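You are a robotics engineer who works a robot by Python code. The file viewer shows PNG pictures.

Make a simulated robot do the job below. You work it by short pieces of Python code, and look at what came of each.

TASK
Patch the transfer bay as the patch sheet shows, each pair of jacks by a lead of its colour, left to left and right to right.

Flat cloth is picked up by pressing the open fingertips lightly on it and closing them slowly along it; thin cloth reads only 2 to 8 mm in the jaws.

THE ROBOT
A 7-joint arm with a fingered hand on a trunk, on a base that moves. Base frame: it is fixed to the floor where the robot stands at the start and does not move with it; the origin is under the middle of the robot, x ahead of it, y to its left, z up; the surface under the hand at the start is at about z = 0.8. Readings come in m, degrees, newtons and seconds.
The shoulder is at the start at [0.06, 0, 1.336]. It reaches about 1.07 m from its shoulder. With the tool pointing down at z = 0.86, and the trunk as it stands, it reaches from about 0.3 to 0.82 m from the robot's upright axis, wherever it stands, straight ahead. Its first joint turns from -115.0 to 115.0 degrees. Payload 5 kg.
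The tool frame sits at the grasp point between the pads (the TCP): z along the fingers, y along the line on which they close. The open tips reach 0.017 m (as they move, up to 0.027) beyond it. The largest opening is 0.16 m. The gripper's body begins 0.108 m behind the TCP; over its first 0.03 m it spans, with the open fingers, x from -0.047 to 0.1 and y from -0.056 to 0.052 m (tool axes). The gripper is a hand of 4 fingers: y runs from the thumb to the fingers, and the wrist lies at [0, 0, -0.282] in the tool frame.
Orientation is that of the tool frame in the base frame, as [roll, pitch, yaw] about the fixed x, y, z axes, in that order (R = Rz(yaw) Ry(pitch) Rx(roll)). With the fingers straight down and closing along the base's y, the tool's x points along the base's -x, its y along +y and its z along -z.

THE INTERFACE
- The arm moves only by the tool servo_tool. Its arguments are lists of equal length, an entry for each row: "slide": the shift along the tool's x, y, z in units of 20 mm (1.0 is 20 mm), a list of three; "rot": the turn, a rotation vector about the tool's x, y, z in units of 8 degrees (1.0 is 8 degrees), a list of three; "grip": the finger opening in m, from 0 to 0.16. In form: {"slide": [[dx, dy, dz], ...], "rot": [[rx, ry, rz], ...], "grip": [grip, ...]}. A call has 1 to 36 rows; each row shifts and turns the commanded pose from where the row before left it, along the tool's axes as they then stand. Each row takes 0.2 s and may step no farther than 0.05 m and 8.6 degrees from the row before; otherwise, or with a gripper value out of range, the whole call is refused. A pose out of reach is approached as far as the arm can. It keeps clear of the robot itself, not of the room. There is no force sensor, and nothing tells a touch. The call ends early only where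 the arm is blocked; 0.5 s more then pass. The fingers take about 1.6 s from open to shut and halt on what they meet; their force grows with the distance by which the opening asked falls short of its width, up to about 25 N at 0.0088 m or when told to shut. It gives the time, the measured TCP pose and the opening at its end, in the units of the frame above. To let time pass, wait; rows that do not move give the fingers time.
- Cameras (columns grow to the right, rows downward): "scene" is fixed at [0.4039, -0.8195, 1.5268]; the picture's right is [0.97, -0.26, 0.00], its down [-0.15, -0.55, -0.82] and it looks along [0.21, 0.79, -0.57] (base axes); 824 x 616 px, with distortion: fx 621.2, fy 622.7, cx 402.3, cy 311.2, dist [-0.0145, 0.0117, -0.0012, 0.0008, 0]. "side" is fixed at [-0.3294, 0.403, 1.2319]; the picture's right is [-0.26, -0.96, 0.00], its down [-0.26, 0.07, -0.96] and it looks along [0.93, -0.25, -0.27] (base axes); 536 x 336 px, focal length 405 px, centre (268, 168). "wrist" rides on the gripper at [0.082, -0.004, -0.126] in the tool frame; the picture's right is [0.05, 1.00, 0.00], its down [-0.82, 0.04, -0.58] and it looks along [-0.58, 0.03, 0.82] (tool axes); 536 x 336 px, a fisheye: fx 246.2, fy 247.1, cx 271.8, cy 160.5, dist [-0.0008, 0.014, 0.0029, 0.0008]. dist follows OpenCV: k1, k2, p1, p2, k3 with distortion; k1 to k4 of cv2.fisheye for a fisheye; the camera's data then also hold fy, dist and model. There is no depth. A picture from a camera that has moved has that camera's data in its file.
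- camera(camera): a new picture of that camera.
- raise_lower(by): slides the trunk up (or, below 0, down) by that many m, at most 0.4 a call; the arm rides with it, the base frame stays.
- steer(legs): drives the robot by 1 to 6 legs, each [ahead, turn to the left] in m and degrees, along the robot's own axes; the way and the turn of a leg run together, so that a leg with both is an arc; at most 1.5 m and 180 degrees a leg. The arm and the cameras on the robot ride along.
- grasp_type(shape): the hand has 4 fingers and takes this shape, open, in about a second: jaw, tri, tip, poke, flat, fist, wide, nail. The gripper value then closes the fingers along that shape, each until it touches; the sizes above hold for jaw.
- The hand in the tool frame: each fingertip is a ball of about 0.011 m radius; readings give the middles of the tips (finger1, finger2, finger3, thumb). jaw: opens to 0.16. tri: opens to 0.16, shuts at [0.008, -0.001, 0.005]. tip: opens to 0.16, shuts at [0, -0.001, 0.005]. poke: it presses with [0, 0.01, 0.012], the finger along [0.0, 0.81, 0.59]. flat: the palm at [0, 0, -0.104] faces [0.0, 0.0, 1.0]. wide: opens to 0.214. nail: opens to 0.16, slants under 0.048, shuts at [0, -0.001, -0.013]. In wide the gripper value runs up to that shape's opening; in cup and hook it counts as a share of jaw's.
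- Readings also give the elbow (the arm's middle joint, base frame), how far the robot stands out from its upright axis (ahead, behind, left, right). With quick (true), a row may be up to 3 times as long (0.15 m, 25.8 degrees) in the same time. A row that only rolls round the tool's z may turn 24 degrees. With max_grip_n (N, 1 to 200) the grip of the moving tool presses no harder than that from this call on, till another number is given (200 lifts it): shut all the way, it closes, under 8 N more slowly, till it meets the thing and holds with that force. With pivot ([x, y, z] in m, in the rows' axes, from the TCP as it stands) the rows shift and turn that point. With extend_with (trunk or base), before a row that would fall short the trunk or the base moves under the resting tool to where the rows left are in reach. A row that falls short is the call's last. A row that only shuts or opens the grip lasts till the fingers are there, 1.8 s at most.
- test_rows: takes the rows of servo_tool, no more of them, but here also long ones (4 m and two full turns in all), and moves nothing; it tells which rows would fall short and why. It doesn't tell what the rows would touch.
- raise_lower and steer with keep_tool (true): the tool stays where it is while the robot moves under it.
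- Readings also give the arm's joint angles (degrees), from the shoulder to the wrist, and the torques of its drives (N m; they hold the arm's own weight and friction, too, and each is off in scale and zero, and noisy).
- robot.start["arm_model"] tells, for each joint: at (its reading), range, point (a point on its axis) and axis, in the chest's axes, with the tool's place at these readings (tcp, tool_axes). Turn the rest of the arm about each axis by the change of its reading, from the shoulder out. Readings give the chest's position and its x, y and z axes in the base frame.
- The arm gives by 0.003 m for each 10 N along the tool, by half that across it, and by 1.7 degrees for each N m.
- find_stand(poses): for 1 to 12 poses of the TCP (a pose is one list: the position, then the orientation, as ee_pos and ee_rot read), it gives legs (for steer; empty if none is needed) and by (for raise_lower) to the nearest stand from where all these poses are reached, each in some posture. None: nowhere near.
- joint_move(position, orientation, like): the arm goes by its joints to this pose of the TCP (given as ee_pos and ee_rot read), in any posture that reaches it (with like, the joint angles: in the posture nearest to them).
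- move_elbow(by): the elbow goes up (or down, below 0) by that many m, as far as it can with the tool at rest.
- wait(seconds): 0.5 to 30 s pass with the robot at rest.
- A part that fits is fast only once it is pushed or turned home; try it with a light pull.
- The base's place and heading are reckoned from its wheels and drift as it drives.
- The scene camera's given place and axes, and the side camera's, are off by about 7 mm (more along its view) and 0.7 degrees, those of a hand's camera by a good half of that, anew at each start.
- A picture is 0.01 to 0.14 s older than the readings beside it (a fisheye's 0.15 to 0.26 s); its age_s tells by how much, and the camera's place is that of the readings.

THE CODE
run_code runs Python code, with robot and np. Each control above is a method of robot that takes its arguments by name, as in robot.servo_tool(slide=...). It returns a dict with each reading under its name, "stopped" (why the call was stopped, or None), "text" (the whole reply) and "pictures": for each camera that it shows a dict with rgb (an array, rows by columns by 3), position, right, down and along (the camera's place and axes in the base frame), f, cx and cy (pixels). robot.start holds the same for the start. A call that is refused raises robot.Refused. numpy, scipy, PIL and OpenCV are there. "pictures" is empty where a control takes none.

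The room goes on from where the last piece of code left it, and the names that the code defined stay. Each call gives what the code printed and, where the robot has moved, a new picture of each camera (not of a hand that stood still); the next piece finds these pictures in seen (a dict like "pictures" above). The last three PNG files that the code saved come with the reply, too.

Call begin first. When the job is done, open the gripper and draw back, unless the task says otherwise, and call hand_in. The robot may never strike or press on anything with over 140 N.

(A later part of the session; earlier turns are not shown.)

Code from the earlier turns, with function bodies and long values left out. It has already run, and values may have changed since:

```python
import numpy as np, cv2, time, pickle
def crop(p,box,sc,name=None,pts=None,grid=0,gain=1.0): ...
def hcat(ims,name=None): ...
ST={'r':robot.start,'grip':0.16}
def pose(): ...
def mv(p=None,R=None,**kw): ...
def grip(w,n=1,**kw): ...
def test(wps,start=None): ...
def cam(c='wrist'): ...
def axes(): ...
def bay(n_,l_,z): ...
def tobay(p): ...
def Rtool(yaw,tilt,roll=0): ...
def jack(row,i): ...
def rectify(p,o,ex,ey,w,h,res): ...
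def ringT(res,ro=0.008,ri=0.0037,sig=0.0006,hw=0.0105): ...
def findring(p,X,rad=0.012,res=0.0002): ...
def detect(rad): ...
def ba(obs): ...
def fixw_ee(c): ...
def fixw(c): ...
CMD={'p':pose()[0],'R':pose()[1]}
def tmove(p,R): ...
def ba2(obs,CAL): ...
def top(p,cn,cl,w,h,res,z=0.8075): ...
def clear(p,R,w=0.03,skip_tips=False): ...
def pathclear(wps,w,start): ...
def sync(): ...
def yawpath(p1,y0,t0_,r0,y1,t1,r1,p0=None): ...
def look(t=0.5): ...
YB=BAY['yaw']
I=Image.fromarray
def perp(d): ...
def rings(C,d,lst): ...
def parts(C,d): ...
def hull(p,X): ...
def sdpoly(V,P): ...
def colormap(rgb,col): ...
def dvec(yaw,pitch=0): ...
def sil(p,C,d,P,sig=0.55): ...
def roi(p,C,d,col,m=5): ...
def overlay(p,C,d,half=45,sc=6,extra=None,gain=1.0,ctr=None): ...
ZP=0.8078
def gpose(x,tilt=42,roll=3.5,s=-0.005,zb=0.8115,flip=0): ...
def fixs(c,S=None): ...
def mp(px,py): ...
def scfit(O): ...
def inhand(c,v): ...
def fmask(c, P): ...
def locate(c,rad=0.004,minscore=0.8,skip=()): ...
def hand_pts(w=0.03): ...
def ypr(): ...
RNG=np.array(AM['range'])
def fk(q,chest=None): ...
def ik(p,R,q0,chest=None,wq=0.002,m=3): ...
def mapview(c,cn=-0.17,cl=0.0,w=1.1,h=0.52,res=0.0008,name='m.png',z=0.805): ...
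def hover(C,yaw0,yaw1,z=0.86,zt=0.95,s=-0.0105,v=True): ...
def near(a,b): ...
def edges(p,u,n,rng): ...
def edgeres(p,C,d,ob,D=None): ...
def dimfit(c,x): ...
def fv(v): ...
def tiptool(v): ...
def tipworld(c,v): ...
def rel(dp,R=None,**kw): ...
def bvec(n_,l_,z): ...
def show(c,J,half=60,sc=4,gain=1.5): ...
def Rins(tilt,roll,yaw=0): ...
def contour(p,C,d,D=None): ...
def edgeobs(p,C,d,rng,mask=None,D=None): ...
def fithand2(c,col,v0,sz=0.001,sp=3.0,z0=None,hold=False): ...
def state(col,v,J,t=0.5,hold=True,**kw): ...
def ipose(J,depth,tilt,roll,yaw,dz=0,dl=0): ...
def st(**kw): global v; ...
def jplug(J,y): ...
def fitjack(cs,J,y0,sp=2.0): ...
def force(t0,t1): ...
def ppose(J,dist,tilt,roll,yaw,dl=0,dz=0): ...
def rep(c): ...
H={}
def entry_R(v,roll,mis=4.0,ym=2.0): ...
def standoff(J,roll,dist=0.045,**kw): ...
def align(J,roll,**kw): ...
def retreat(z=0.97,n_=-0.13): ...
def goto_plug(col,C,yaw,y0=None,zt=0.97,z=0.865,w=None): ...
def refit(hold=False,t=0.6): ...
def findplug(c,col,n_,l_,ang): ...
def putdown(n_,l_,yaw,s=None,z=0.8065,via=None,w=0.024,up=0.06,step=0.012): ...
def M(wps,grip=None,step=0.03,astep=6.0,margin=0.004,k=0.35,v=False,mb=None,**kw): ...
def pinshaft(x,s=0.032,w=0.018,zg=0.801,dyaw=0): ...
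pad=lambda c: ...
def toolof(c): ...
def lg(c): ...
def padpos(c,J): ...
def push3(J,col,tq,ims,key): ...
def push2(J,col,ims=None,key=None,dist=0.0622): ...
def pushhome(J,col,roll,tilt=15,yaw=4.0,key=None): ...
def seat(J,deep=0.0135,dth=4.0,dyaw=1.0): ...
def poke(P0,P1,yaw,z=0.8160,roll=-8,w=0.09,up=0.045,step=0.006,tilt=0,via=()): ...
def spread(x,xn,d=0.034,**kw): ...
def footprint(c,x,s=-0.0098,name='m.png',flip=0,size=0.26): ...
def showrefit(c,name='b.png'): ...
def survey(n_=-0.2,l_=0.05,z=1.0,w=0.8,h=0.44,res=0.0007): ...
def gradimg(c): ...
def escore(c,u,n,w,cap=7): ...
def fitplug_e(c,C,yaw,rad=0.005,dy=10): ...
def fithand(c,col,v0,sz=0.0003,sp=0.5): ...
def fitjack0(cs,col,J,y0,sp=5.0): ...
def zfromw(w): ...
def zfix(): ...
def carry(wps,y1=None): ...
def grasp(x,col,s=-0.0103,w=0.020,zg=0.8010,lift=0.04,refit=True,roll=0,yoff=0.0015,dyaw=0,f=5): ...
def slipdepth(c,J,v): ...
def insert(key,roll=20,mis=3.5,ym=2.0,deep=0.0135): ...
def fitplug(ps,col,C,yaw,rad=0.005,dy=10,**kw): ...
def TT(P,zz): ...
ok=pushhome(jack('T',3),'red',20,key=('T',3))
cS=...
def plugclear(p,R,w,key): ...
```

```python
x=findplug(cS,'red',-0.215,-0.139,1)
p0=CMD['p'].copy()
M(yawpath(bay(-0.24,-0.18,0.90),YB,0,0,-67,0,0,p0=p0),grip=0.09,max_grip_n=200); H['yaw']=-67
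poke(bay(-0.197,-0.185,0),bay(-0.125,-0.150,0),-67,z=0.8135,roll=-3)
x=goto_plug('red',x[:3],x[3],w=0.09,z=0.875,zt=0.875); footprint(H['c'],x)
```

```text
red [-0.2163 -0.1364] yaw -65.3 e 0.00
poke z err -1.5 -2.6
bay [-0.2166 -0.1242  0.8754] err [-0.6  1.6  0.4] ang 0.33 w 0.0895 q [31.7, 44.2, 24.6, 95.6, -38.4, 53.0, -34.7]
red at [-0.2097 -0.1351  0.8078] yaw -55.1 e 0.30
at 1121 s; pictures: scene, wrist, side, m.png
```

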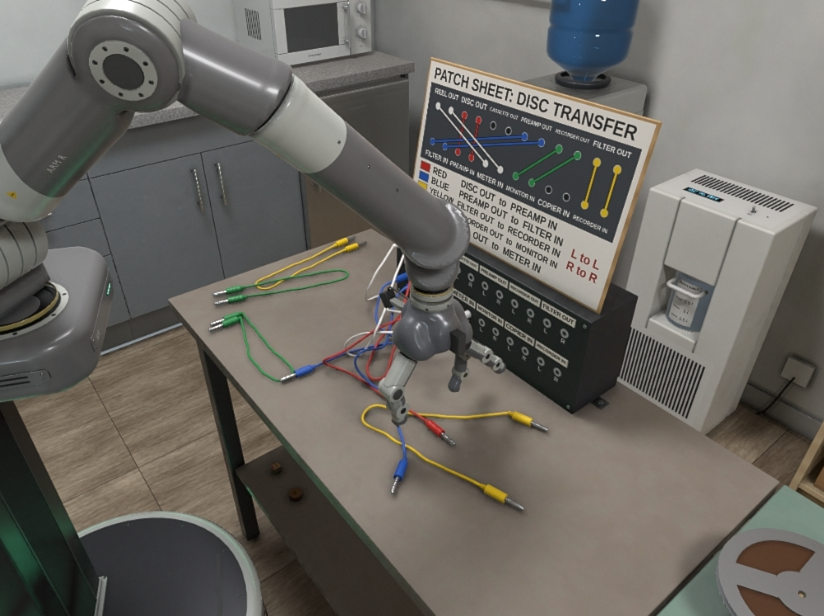

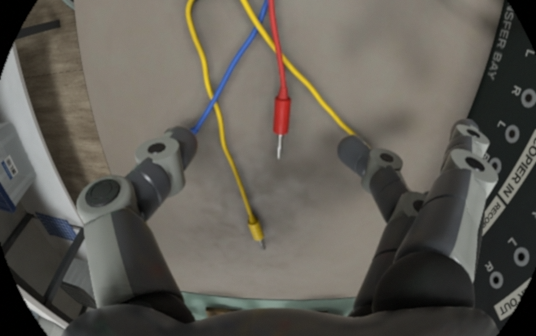

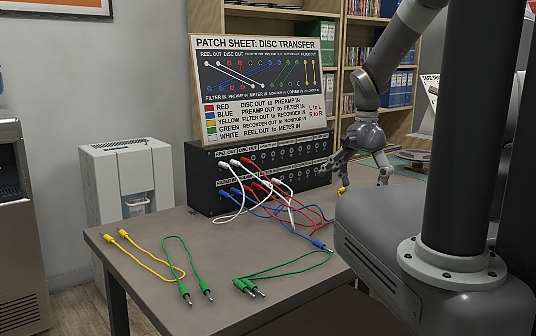

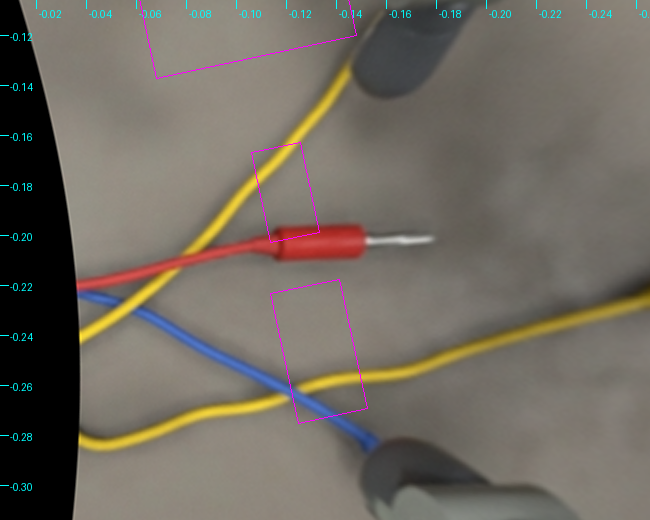

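```python
x=findplug(H['c'],'red',-0.2025,-0.134,1)
ok=grasp(x,'red')
if ok: ok=carry([(-0.22,-0.08,0.90,-55),(-0.22,0.02,0.96,-10),(-0.16,0.09,0.98,YB)])
hcat([crop(cam('scene'),(280,230,500,470),3.5),crop(cam('side'),(200,130,350,270),6)],'s.png')
```

```text
red [-0.2029 -0.1307] yaw -63.8 e 0.04
refit [ 0.2 -0.9] -0.0 0.06
z down 0.7998 shut 0.8018  w 0.0077 0.0077 z0 -7.1 q [30.5, 49.3, 24.6, 92.9, -40.5, 51.0, -33.0]
in hand [-8.31  0.23 -7.25  5.76  1.27] tip [-53.3   4.8  -8.3] 0.77
bay [-0.1597  0.0902  0.9794] err [ 0.2  0.3 -0.6] ang 0.35 w 0.0068 q [28.0, 36.5, 48.5, 101.7, -50.4, 66.7, -97.7]
refit [-8.46  0.12 -7.48  5.16  2.62] tip [-53.4   4.2  -9.5] e 1.38 w 0.0068
tip moved 1.4 mm
at 1140 s; pictures: scene, wrist, side, a.png, d.png, s.png
```

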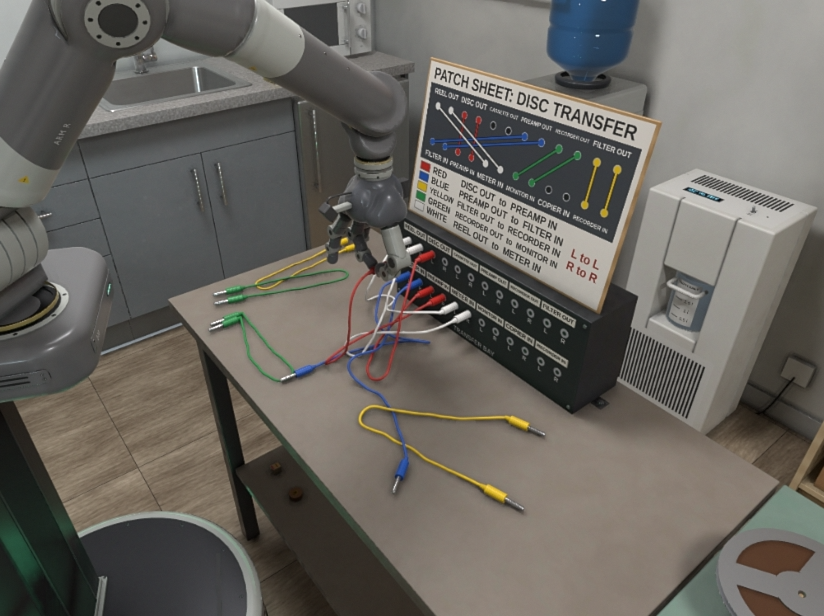

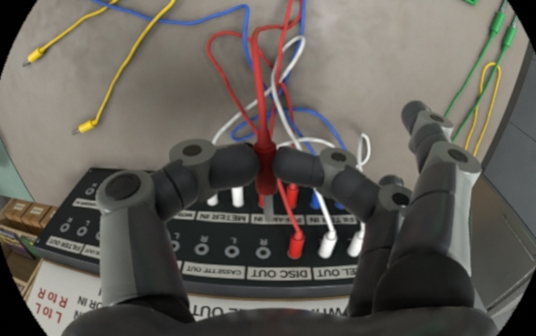

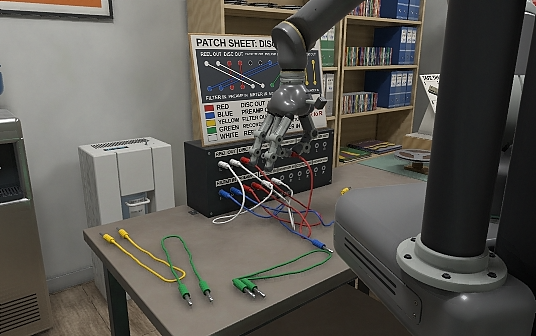

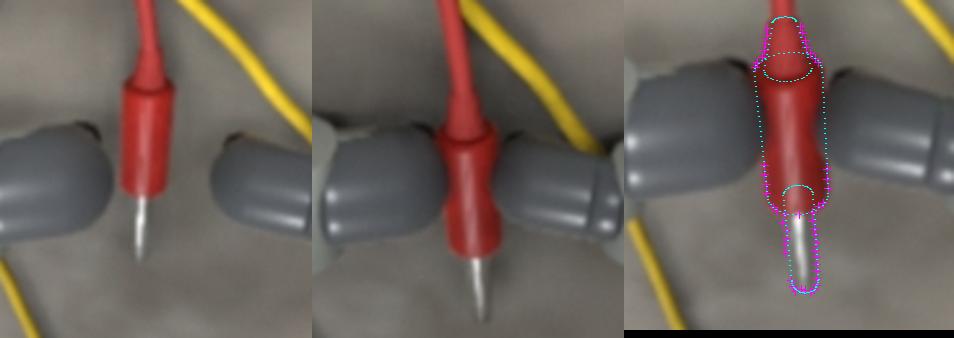

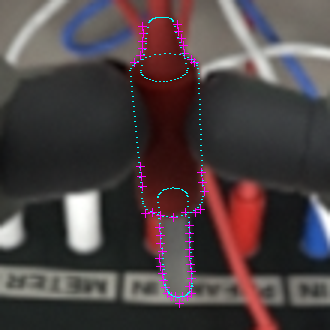

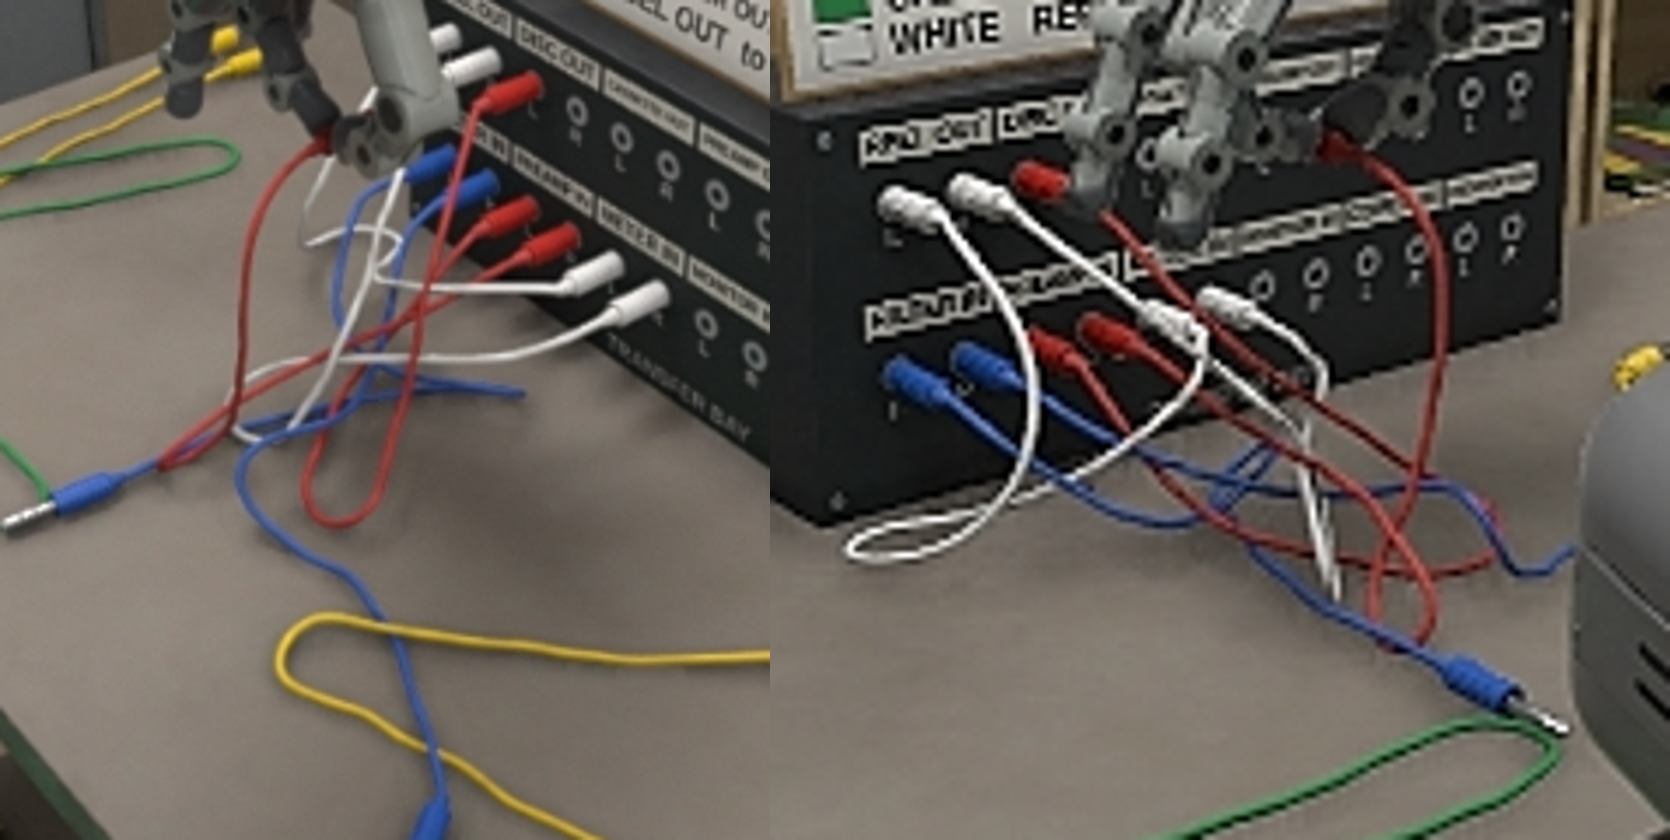

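```python
def chk(key,rolls=(20,25,30),yms=(2,3.5,5)):
    J=jack(*key)
    for roll in rolls:
        for ym in yms:
            a=entry_R(H['v'],roll,3.5,ym); o=[]
            for dth,dy,dep in ((0,0,0.0062),(1.5,0.3,0.0095),(4.5,1,0.0135)):
                R=Rins(a[0]+dth,a[1],a[2]+dy); p=J+bvec(dep,0,0)-R@tiptool(H['v'])[0]; o.append(np.round(clear(p,R,0.005)*1000,1).tolist())
            print(roll,ym,np.round(a,1),o)
chk(('T',4))
```

```text
20 2 [ 1.6 20.  -3.5] [[121.4, -0.3, 14.3], [120.0, -2.9, 11.7], [117.0, -6.6, 9.3]]
20 3.5 [ 1.6 20.  -2. ] [[121.0, 2.7, 17.4], [119.5, -0.5, 14.8], [116.6, -4.2, 12.3]]
20 5 [ 1.6 20.  -0.5] [[120.5, 5.0, 20.5], [119.1, 1.8, 17.9], [116.3, -1.9, 15.4]]
25 2 [ 1.6 25.  -3.5] [[118.0, 0.3, 16.1], [116.5, -2.9, 13.5], [113.6, -6.6, 11.1]]
25 3.5 [ 1.6 25.  -2. ] [[117.4, 2.7, 18.9], [116.0, -0.5, 16.2], [113.1, -4.2, 13.7]]
25 5 [ 1.6 25.  -0.5] [[116.8, 5.0, 21.0], [115.4, 1.8, 18.3], [112.7, -1.9, 15.8]]
30 2 [ 1.6 30.  -3.5] [[114.7, 0.3, 16.6], [113.2, -2.9, 13.7], [110.4, -6.6, 10.8]]
30 3.5 [ 1.6 30.  -2. ] [[114.0, 2.7, 18.7], [112.6, -0.5, 15.9], [109.8, -4.2, 13.1]]
30 5 [ 1.6 30.  -0.5] [[113.3, 5.0, 20.7], [111.9, 1.8, 18.0], [109.2, -1.9, 15.1]]
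at 1140 s; pictures: none, as the robot has not moved
```

```python
H['s']=-0.008
M([(bay(-0.21,0.20,0.96),None)],step=0.015)
c=putdown(-0.20,0.235,YB-5,z=0.802,via=0.90,w=0.024)
x=findplug(c,'red',-0.20,0.235,90); footprint(c,x)
```

```text
red [-0.2026  0.2412] yaw 37.8 e 0.43
at 1150 s; pictures: scene, wrist, side, m.png
```

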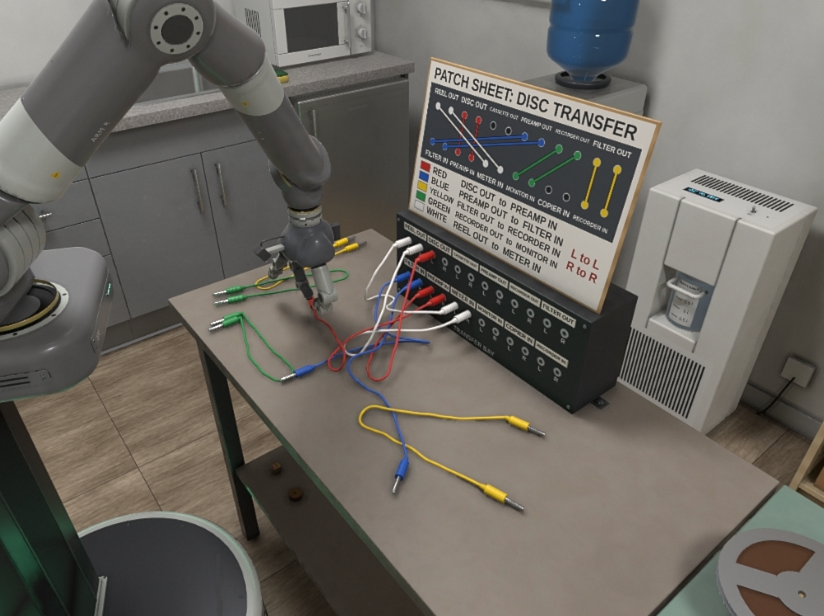

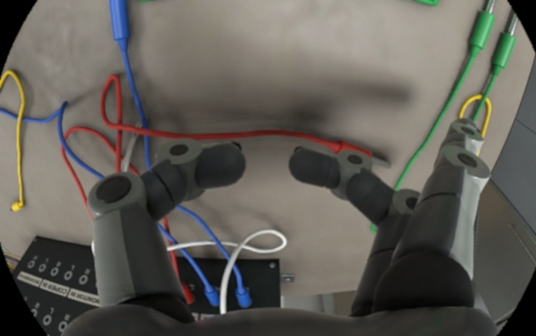

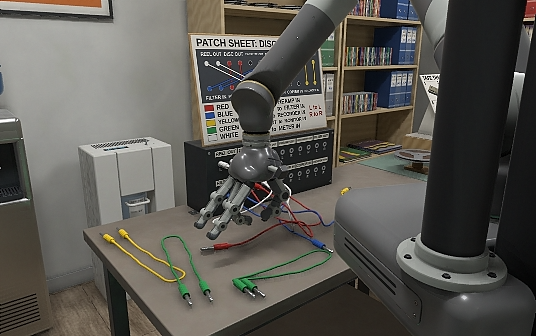

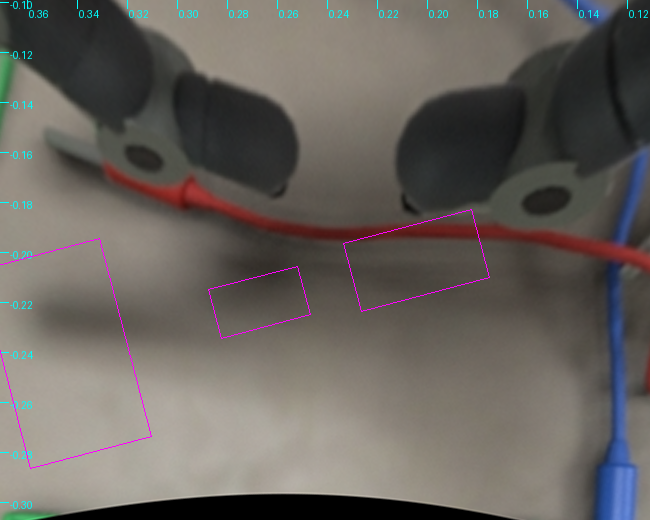

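```python
print(RNG, ST['r']['joint angles'])
C=bay(-0.170,0.313,ZP)
for yw in (70,85,95):
    W=hover(C,H['yaw'],yw,z=0.80,zt=0.88); r=test(W,(CMD['p'],CMD['R'])); print(yw,r['text'][:200])
```

```text
[[-112.  112.]
 [ -18.  155.]
 [-147.  147.]
 [   2.  147.]
 [-164.  164.]
 [-164.  164.]
 [-172.  172.]] [10.7, 41.0, 42.0, 116.7, -55.8, 45.6, -59.6]
70 every row is in reach
fingertips at the last pose, as now bent (base frame): [[0.37, 0.288, 0.814], [0.476, 0.282, 0.812], [0.39, 0.345, 0.815], [0.52, 0.266, 0.814]]
85 every row is in reach
fingertips at the last pose, as now bent (base frame): [[0.373, 0.254, 0.814], [0.477, 0.275, 0.812], [0.378, 0.314, 0.815], [0.524, 0.271, 0.814]]
95 every row is in reach
fingertips at the last pose, as now bent (base frame): [[0.38, 0.233, 0.814], [0.479, 0.272, 0.812], [0.375, 0.293, 0.815], [0.526, 0.276, 0.814]]
at 1150 s; pictures: scene, wrist, side
```

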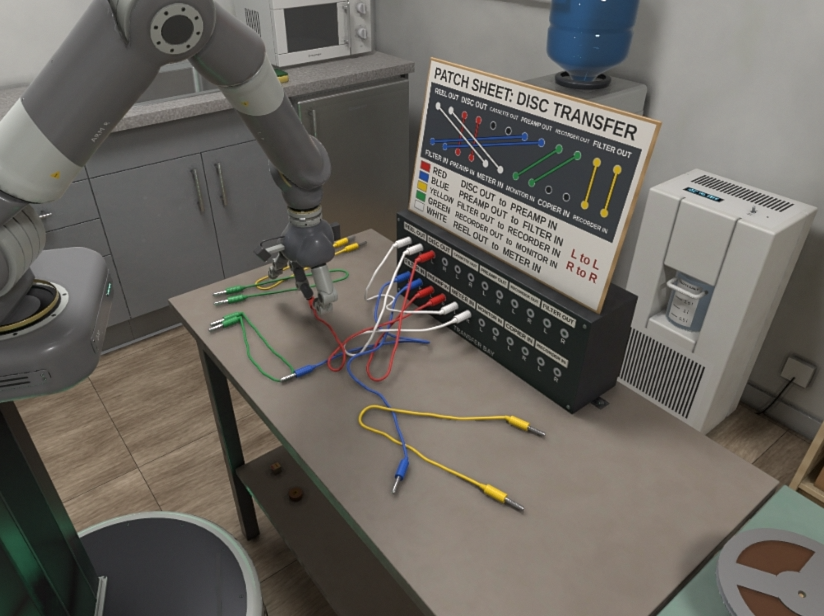

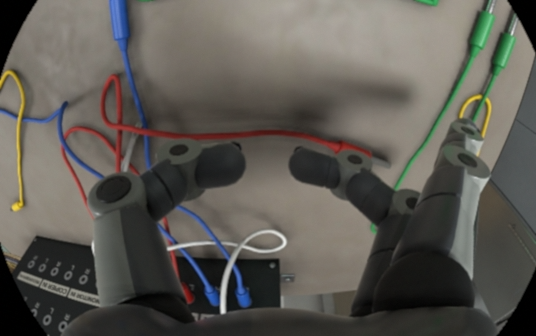

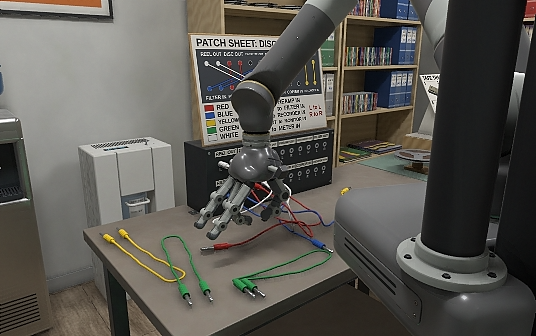

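```python
x=goto_plug('red',C,92,w=0.09,z=0.875,zt=0.88); footprint(H['c'],x)
```

```text
bay [-0.1708  0.3037  0.8757] err [2.5 1.6 0.7] ang 0.30 w 0.0901 q [8.7, 48.7, 52.5, 108.5, -66.5, 58.6, -127.5]
red at [-0.1718  0.3101  0.8078] yaw 90.3 e 0.06
at 1155 s; pictures: scene, wrist, side, m.png
```

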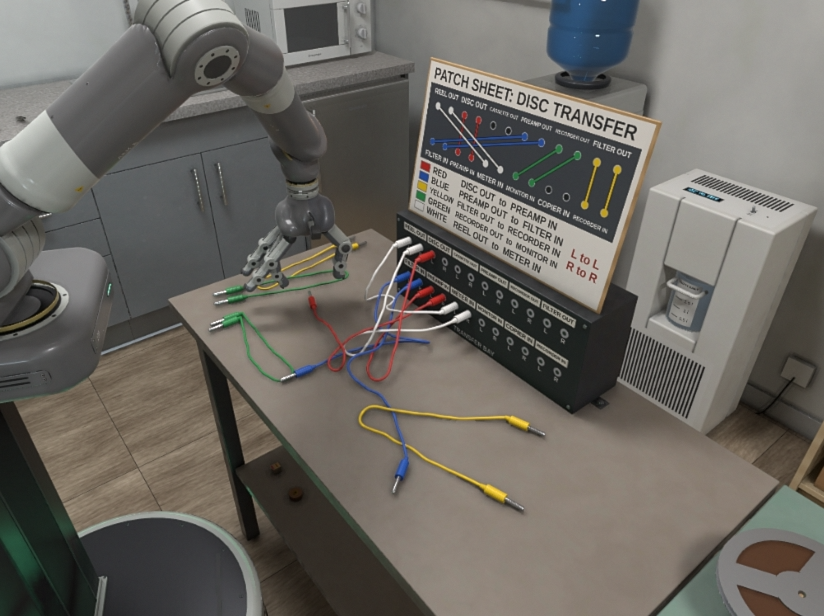

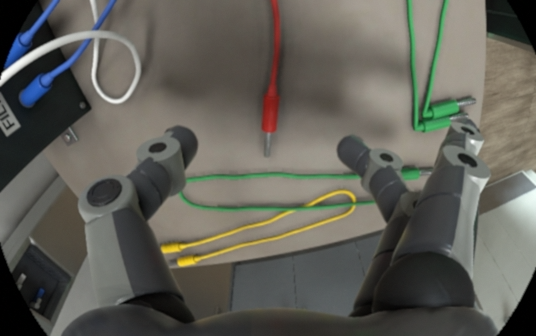

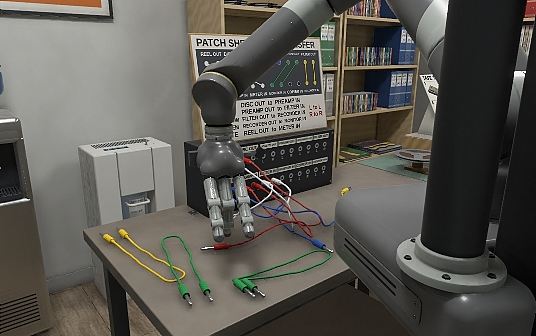

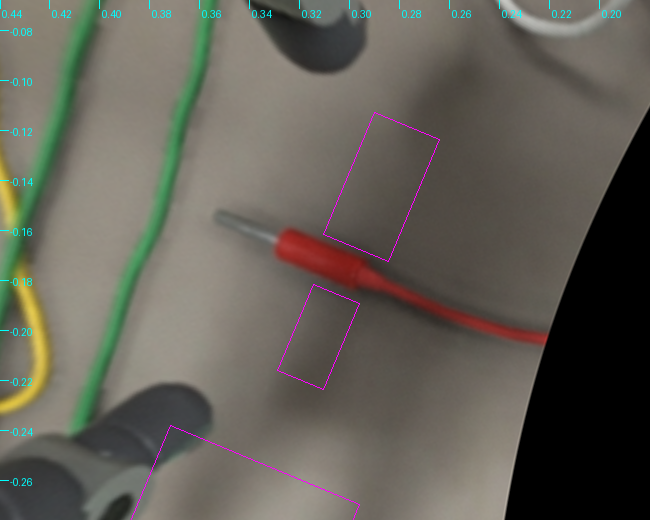

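```python
ok=grasp(x,'red')
if ok:
    ok=carry([(-0.20,0.26,0.90,70),(-0.20,0.15,0.97,35),(-0.16,0.09,0.98,YB)]); chk(('T',4),(20,),(2,3.5))
```

```text
refit [-0.2  0.6] -0.2 0.07
z down 0.8008 shut 0.8032  w 0.0063 0.0053 z0 -5.2 q [7.6, 51.2, 49.9, 109.9, -69.4, 54.0, -120.8]
in hand [-8.97 -1.02 -5.07 -0.38 -0.08] tip [-54.2  -1.3  -5. ] 0.45
bay [-0.161   0.0884  0.9777] err [-0.2 -1.9 -2.3] ang 0.35 w 0.0038 q [28.4, 36.3, 48.4, 102.2, -49.7, 65.9, -97.9]
refit [-9.02 -0.65 -5.14 -0.16 -0.68] tip [-54.2  -0.8  -4.6] e 1.14 w 0.0038
tip moved 0.7 mm
20 2 [ 3.9 20.   2.3] [[123.4, 10.1, 26.4], [122.0, 6.9, 23.9], [119.2, 3.4, 21.7]]
20 3.5 [ 3.9 20.   3.8] [[123.0, 12.5, 28.5], [121.6, 9.4, 26.1], [118.9, 5.8, 23.9]]
at 1173 s; pictures: scene, wrist, side, a.png, d.png
```

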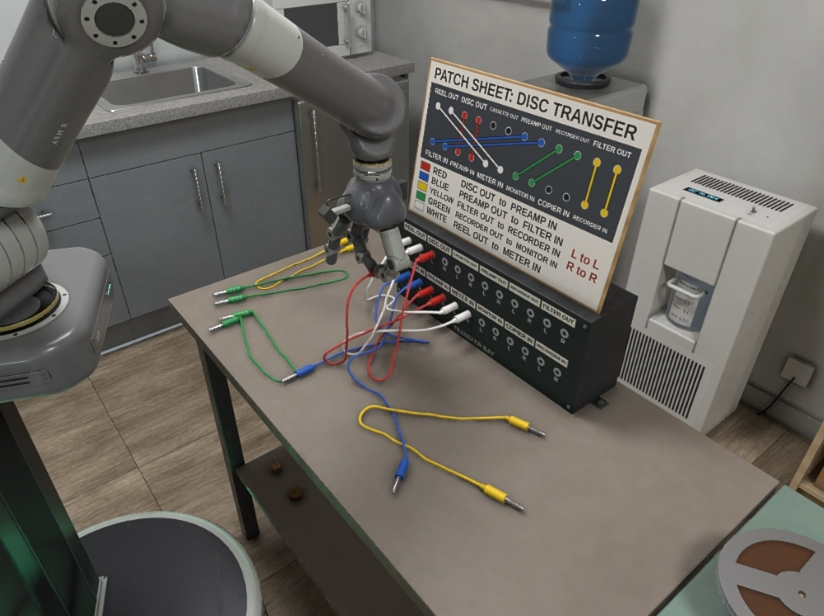

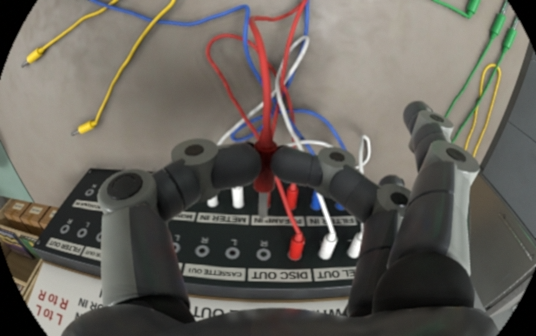

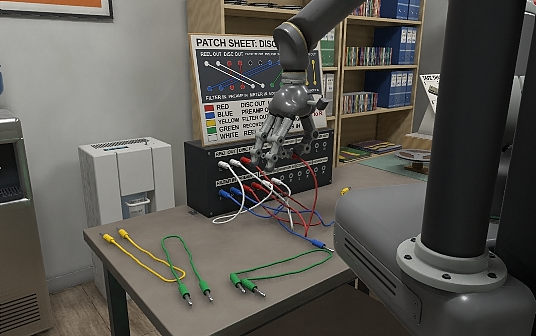

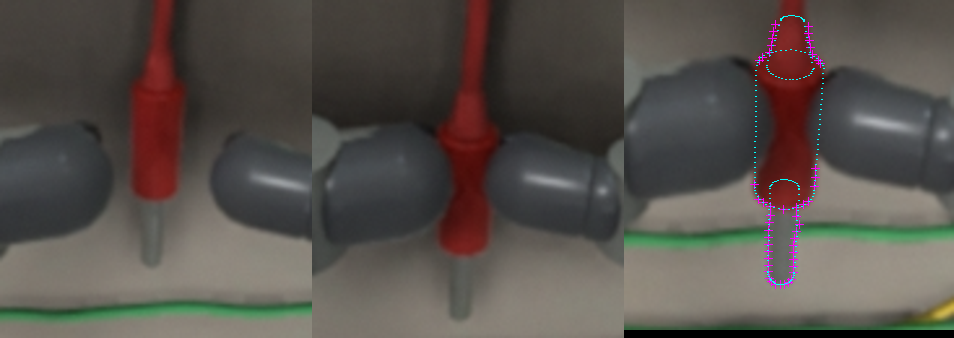

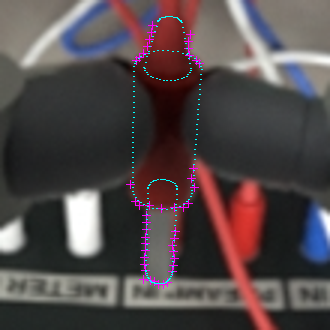

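```python
ok=insert(('T',4),roll=20,ym=2.5,deep=0.0125)
```

```text
bay [-0.0997  0.0914  0.9415] err [-0.9 -0.4  0.8] ang 0.27 w 0.0038 q [33.7, 53.7, 53.4, 88.7, -42.4, 67.1, -113.5]
tip [[-13.6, -1.3, 0.4], [-9.5, 0.8, -1.2], [-3.6, -0.2, -0.2], [-0.5, 0.2, -0.8], [2.5, 0.8, 0.4]] [6.5 0.  0.2] v [-9.67 -0.86 -5.11 -0.25 -0.38] rings 8
entered: F [-0.  -0.5  0.4] slip 0.3 depth 6.3
seat: F [ 4.1 -0.2  0.6] slip 1.0 depth 8.8 off [ 0.4 -1.  -3.8] clear 8.0
seat: F [ 5.4  0.2 -0.2] slip 1.0 depth 10.9 off [ 0.5 -1.1 -2.6] clear 5.8
SEATED
at 1188 s; pictures: scene, wrist, side, b.png
```

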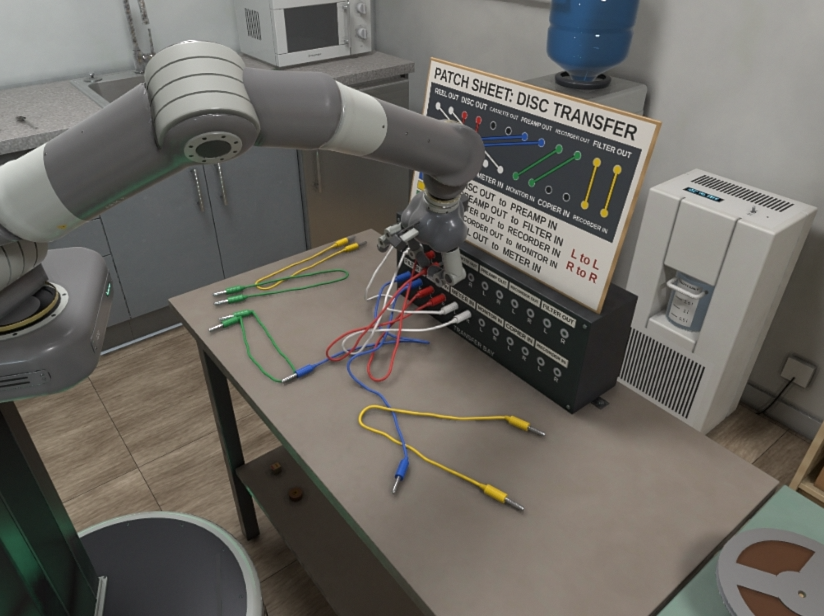

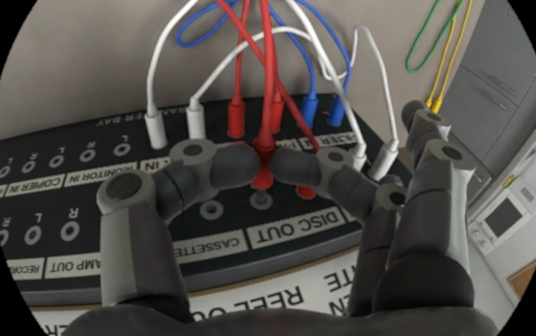

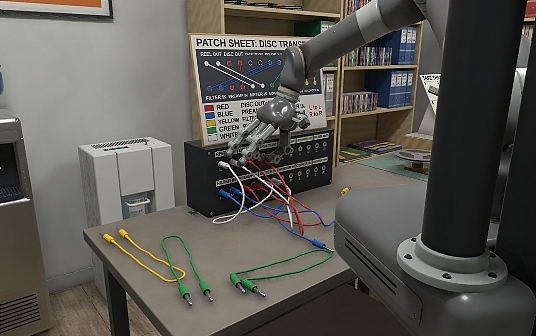

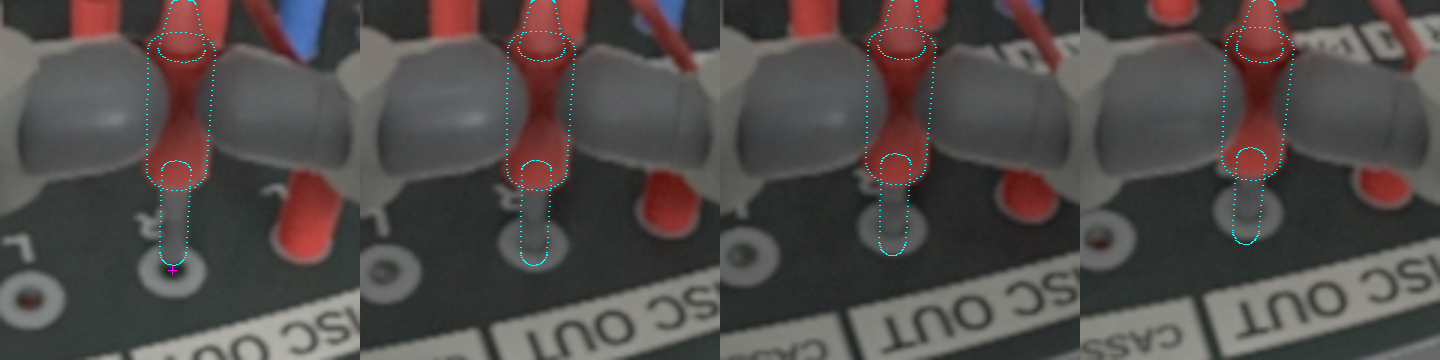

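```python
ok=pushhome(jack('T',4),'red',20,key=('T',4)); print(ok)
if ok:
    retreat(z=1.01); cS=survey(-0.28,0.28,z=1.0); mapview(cS,-0.21,0.26,0.6,0.42,0.0005)
```

```text
released: depth 7.8 yaw 1.2 e 0.26
start: pad [-55.9  -1.1   1.2] F [ 3.3 -0.   1.6] w 0.0009
push (pad,F,w) [(-50.0, 8.7, 0.001), (-40.8, 9.0, 0.0009), (-40.2, 16.1, 0.0009), (-39.5, 22.5, 0.0011)] lat [-0.3  0.2]
final depth 29.7 e 0.28
True
at 1218 s; pictures: scene, wrist, side, c.png, m.png
```

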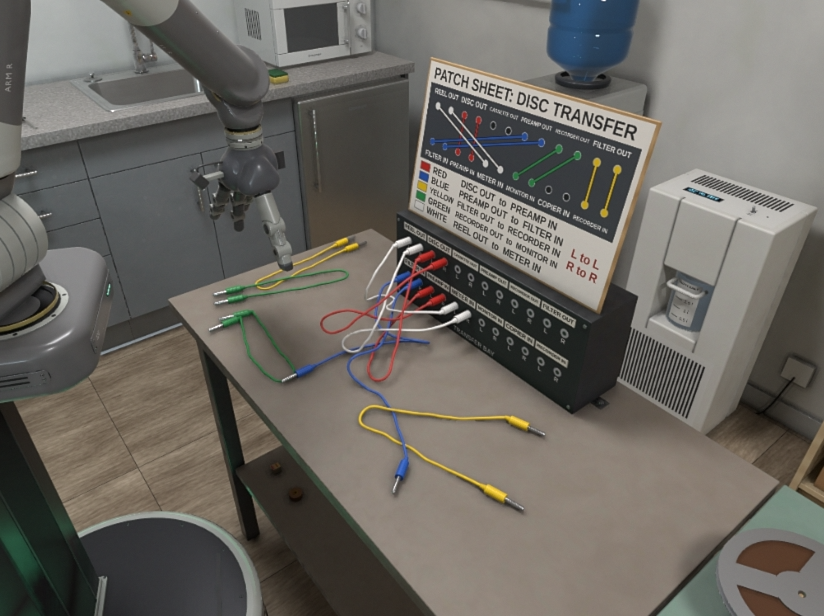

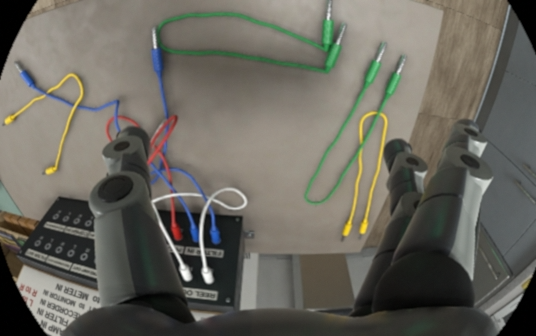

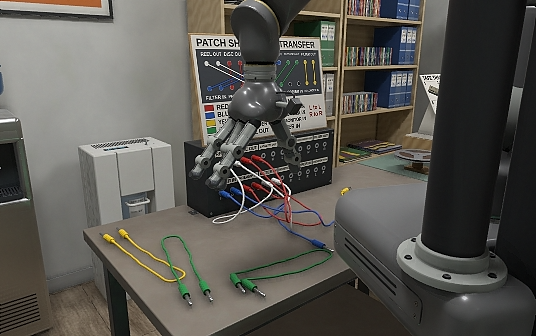

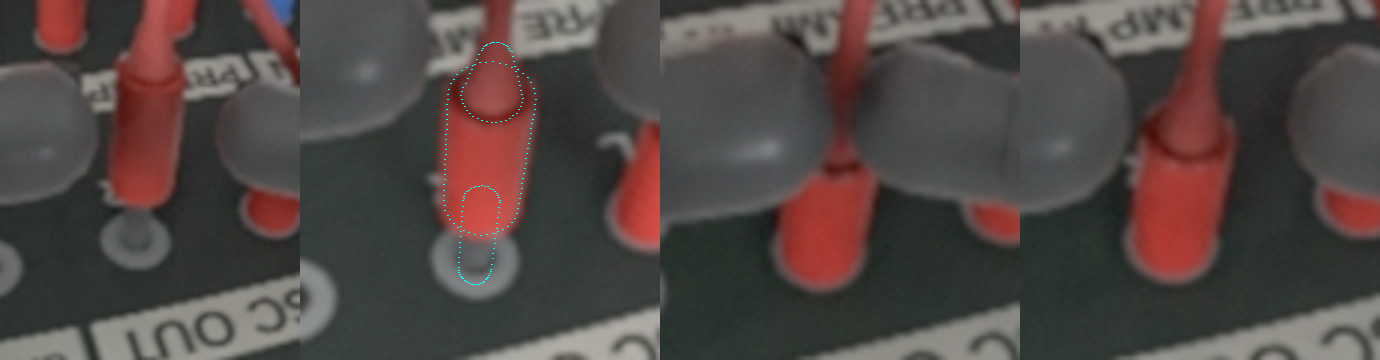

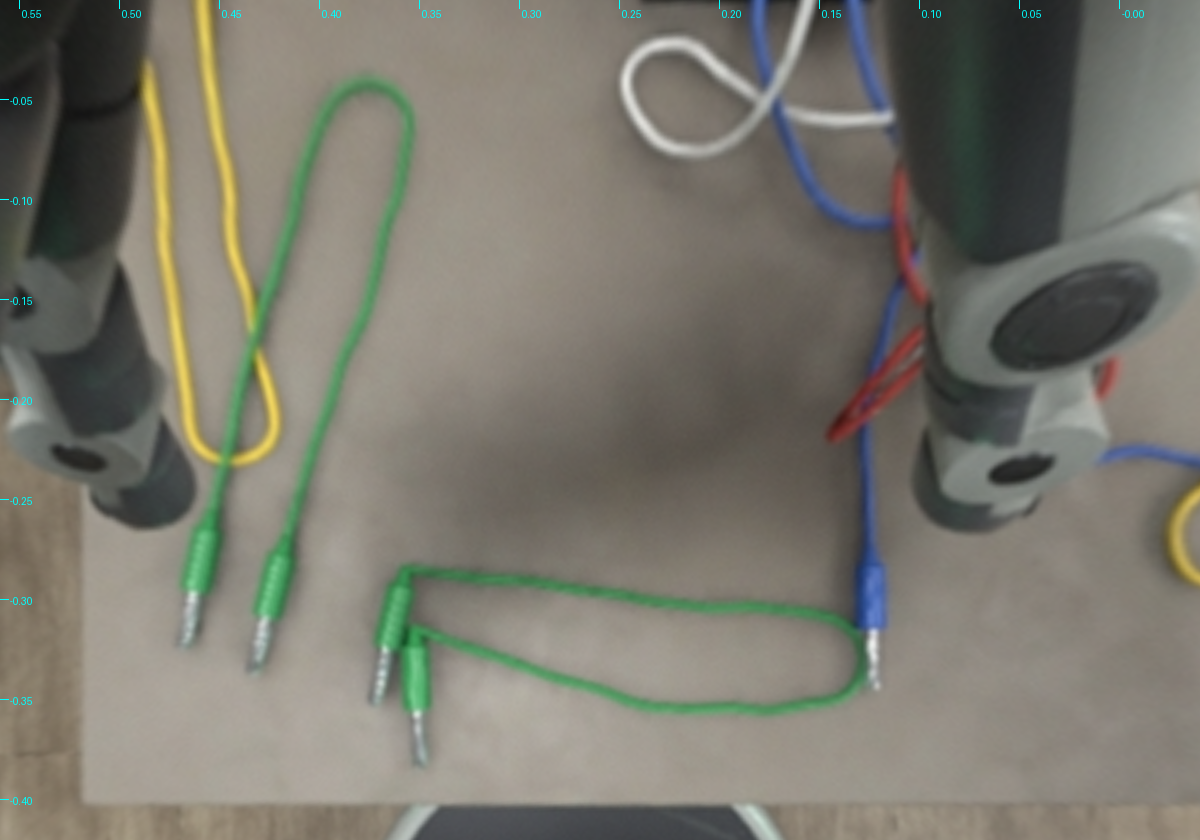

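```python
x=findplug(cS,'green',-0.338,0.351,272); xb=findplug(cS,'green',-0.307,0.3625,260)
x=goto_plug('green',x[:3],x[3]-360,w=0.09,z=0.875,zt=0.93)
footprint(H['c'],np.r_[x[:3]+dvec(x[3])*0.034,x[3]],s=0)
```

```text
green [-0.3381  0.351 ] yaw 202.5 e 0.11
green [-0.3078  0.3599] yaw 197.8 e 0.12
bay [-0.3284  0.3532  0.8772] err [-1.6  1.9  2.2] ang 0.52 w 0.0885 q [-22.8, 23.2, 21.5, 133.6, -26.4, 30.4, 119.4]
green at [-0.3408  0.3501  0.8078] yaw -154.1 e 0.17
at 1229 s; pictures: scene, wrist, side, m.png
```

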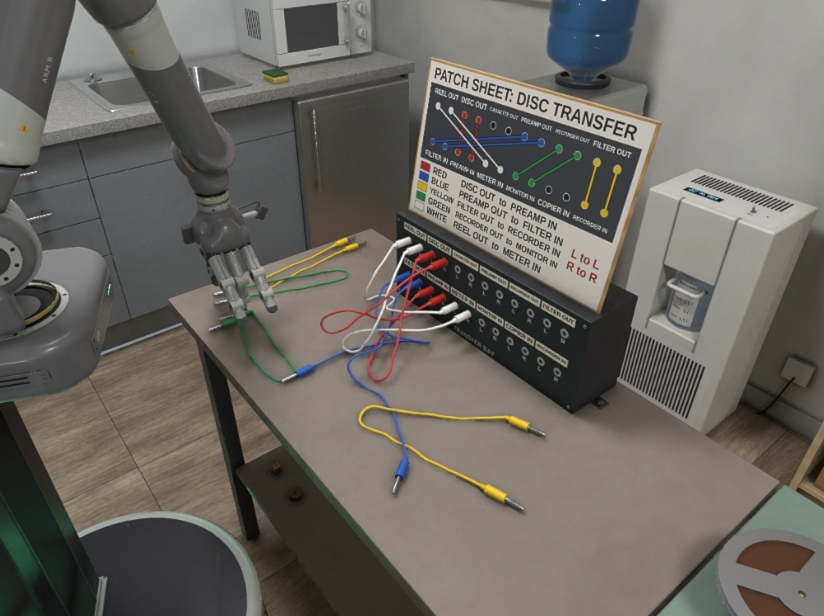

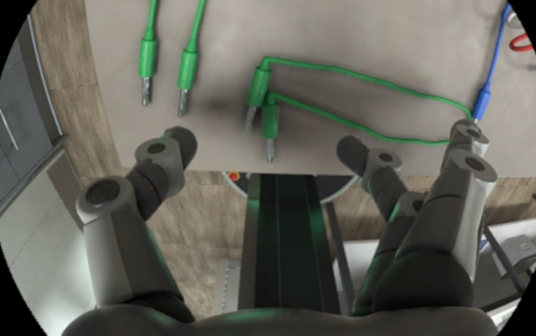

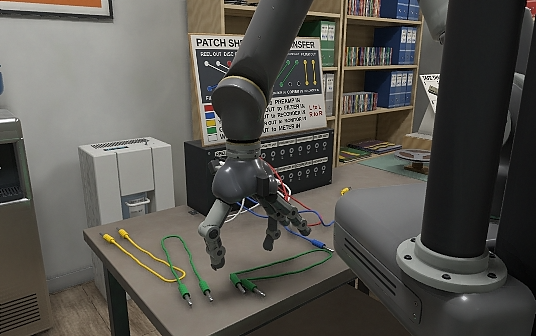

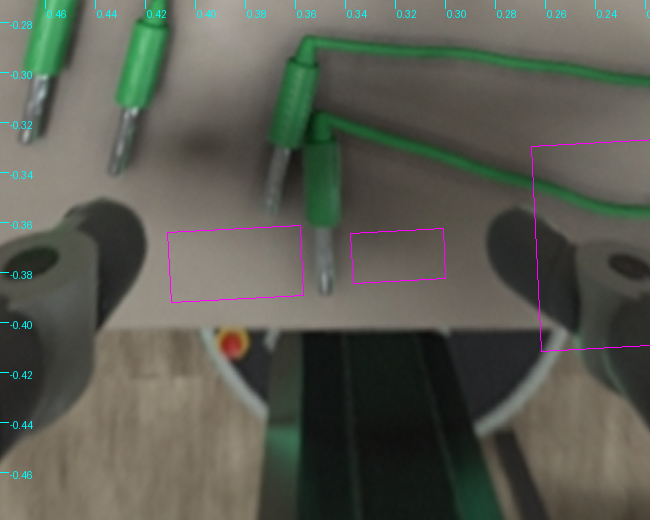

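```python
pinshaft(x,s=0.033,w=0.018,dyaw=12)
grip(0.0,max_grip_n=8)
p0=CMD['p'].copy()
M(yawpath(bay(-0.37,0.26,0.84),H['yaw'],0,0,-90,0,0,p0=p0),step=0.012,astep=5,margin=-0.02); H['yaw']=-90
c=look(); I(c['rgb']).save('w.png')
```

```text
z 0.8019 0.8045682837930613 w 0.0 0.0 [[0.0003, 0.008, -0.0115], [-0.0008, -0.014, -0.0144]]
at 1244 s; pictures: scene, wrist, side, a.png, w.png
```

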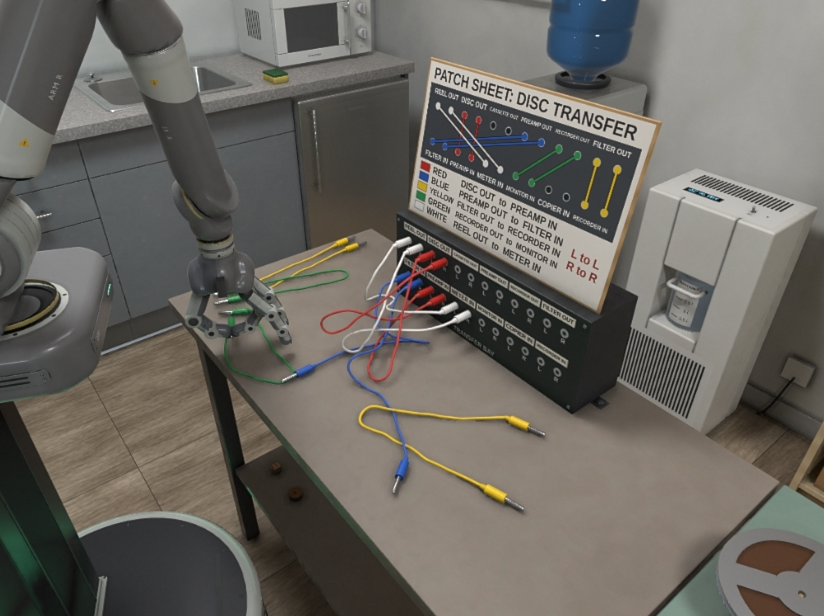

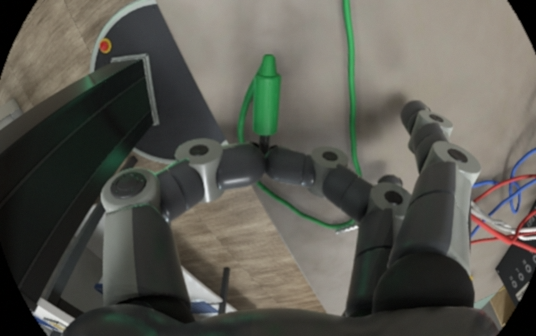

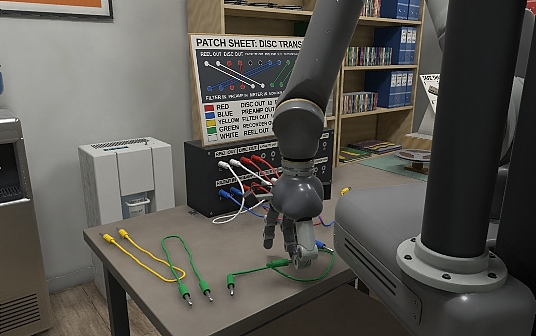

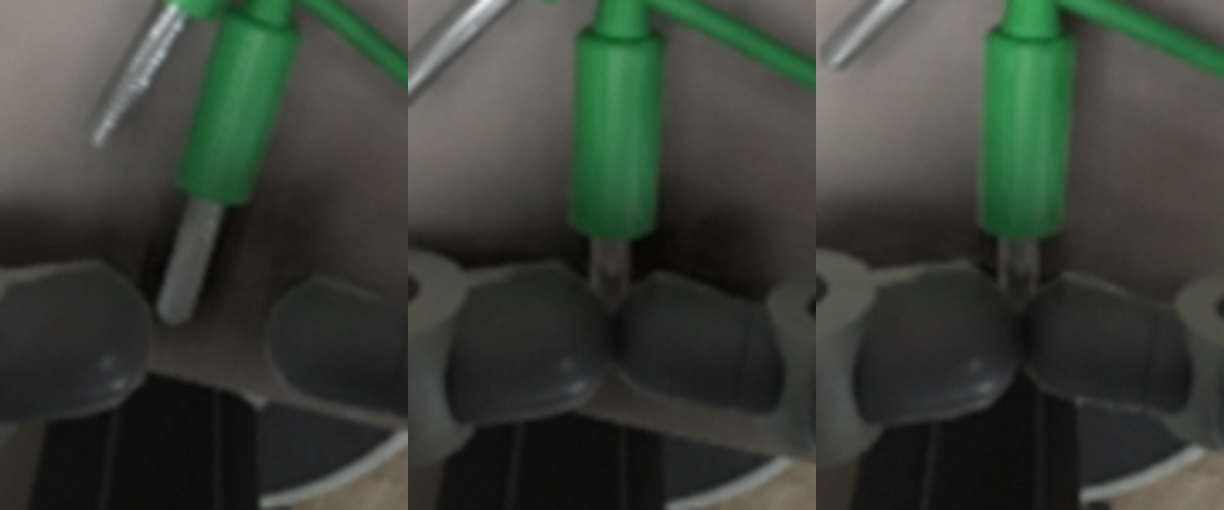

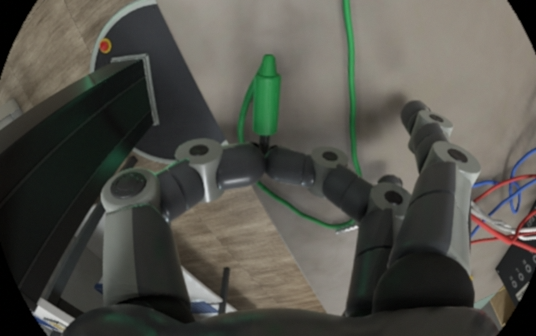

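```python
p0=CMD['p'].copy()
M(yawpath(bay(-0.355,0.17,0.875),-90,0,0,-80,0,0,p0=p0)+[(bay(-0.355,0.03,0.875),None)],step=0.012,astep=5,margin=-0.02); H['yaw']=-80
c=putdown(-0.342,-0.005,-75,z=0.802,w=0.022,via=0.86)
mapview(fixs(cam('scene')))
```

```text
at 1256 s; pictures: scene, wrist, side, m.png
```

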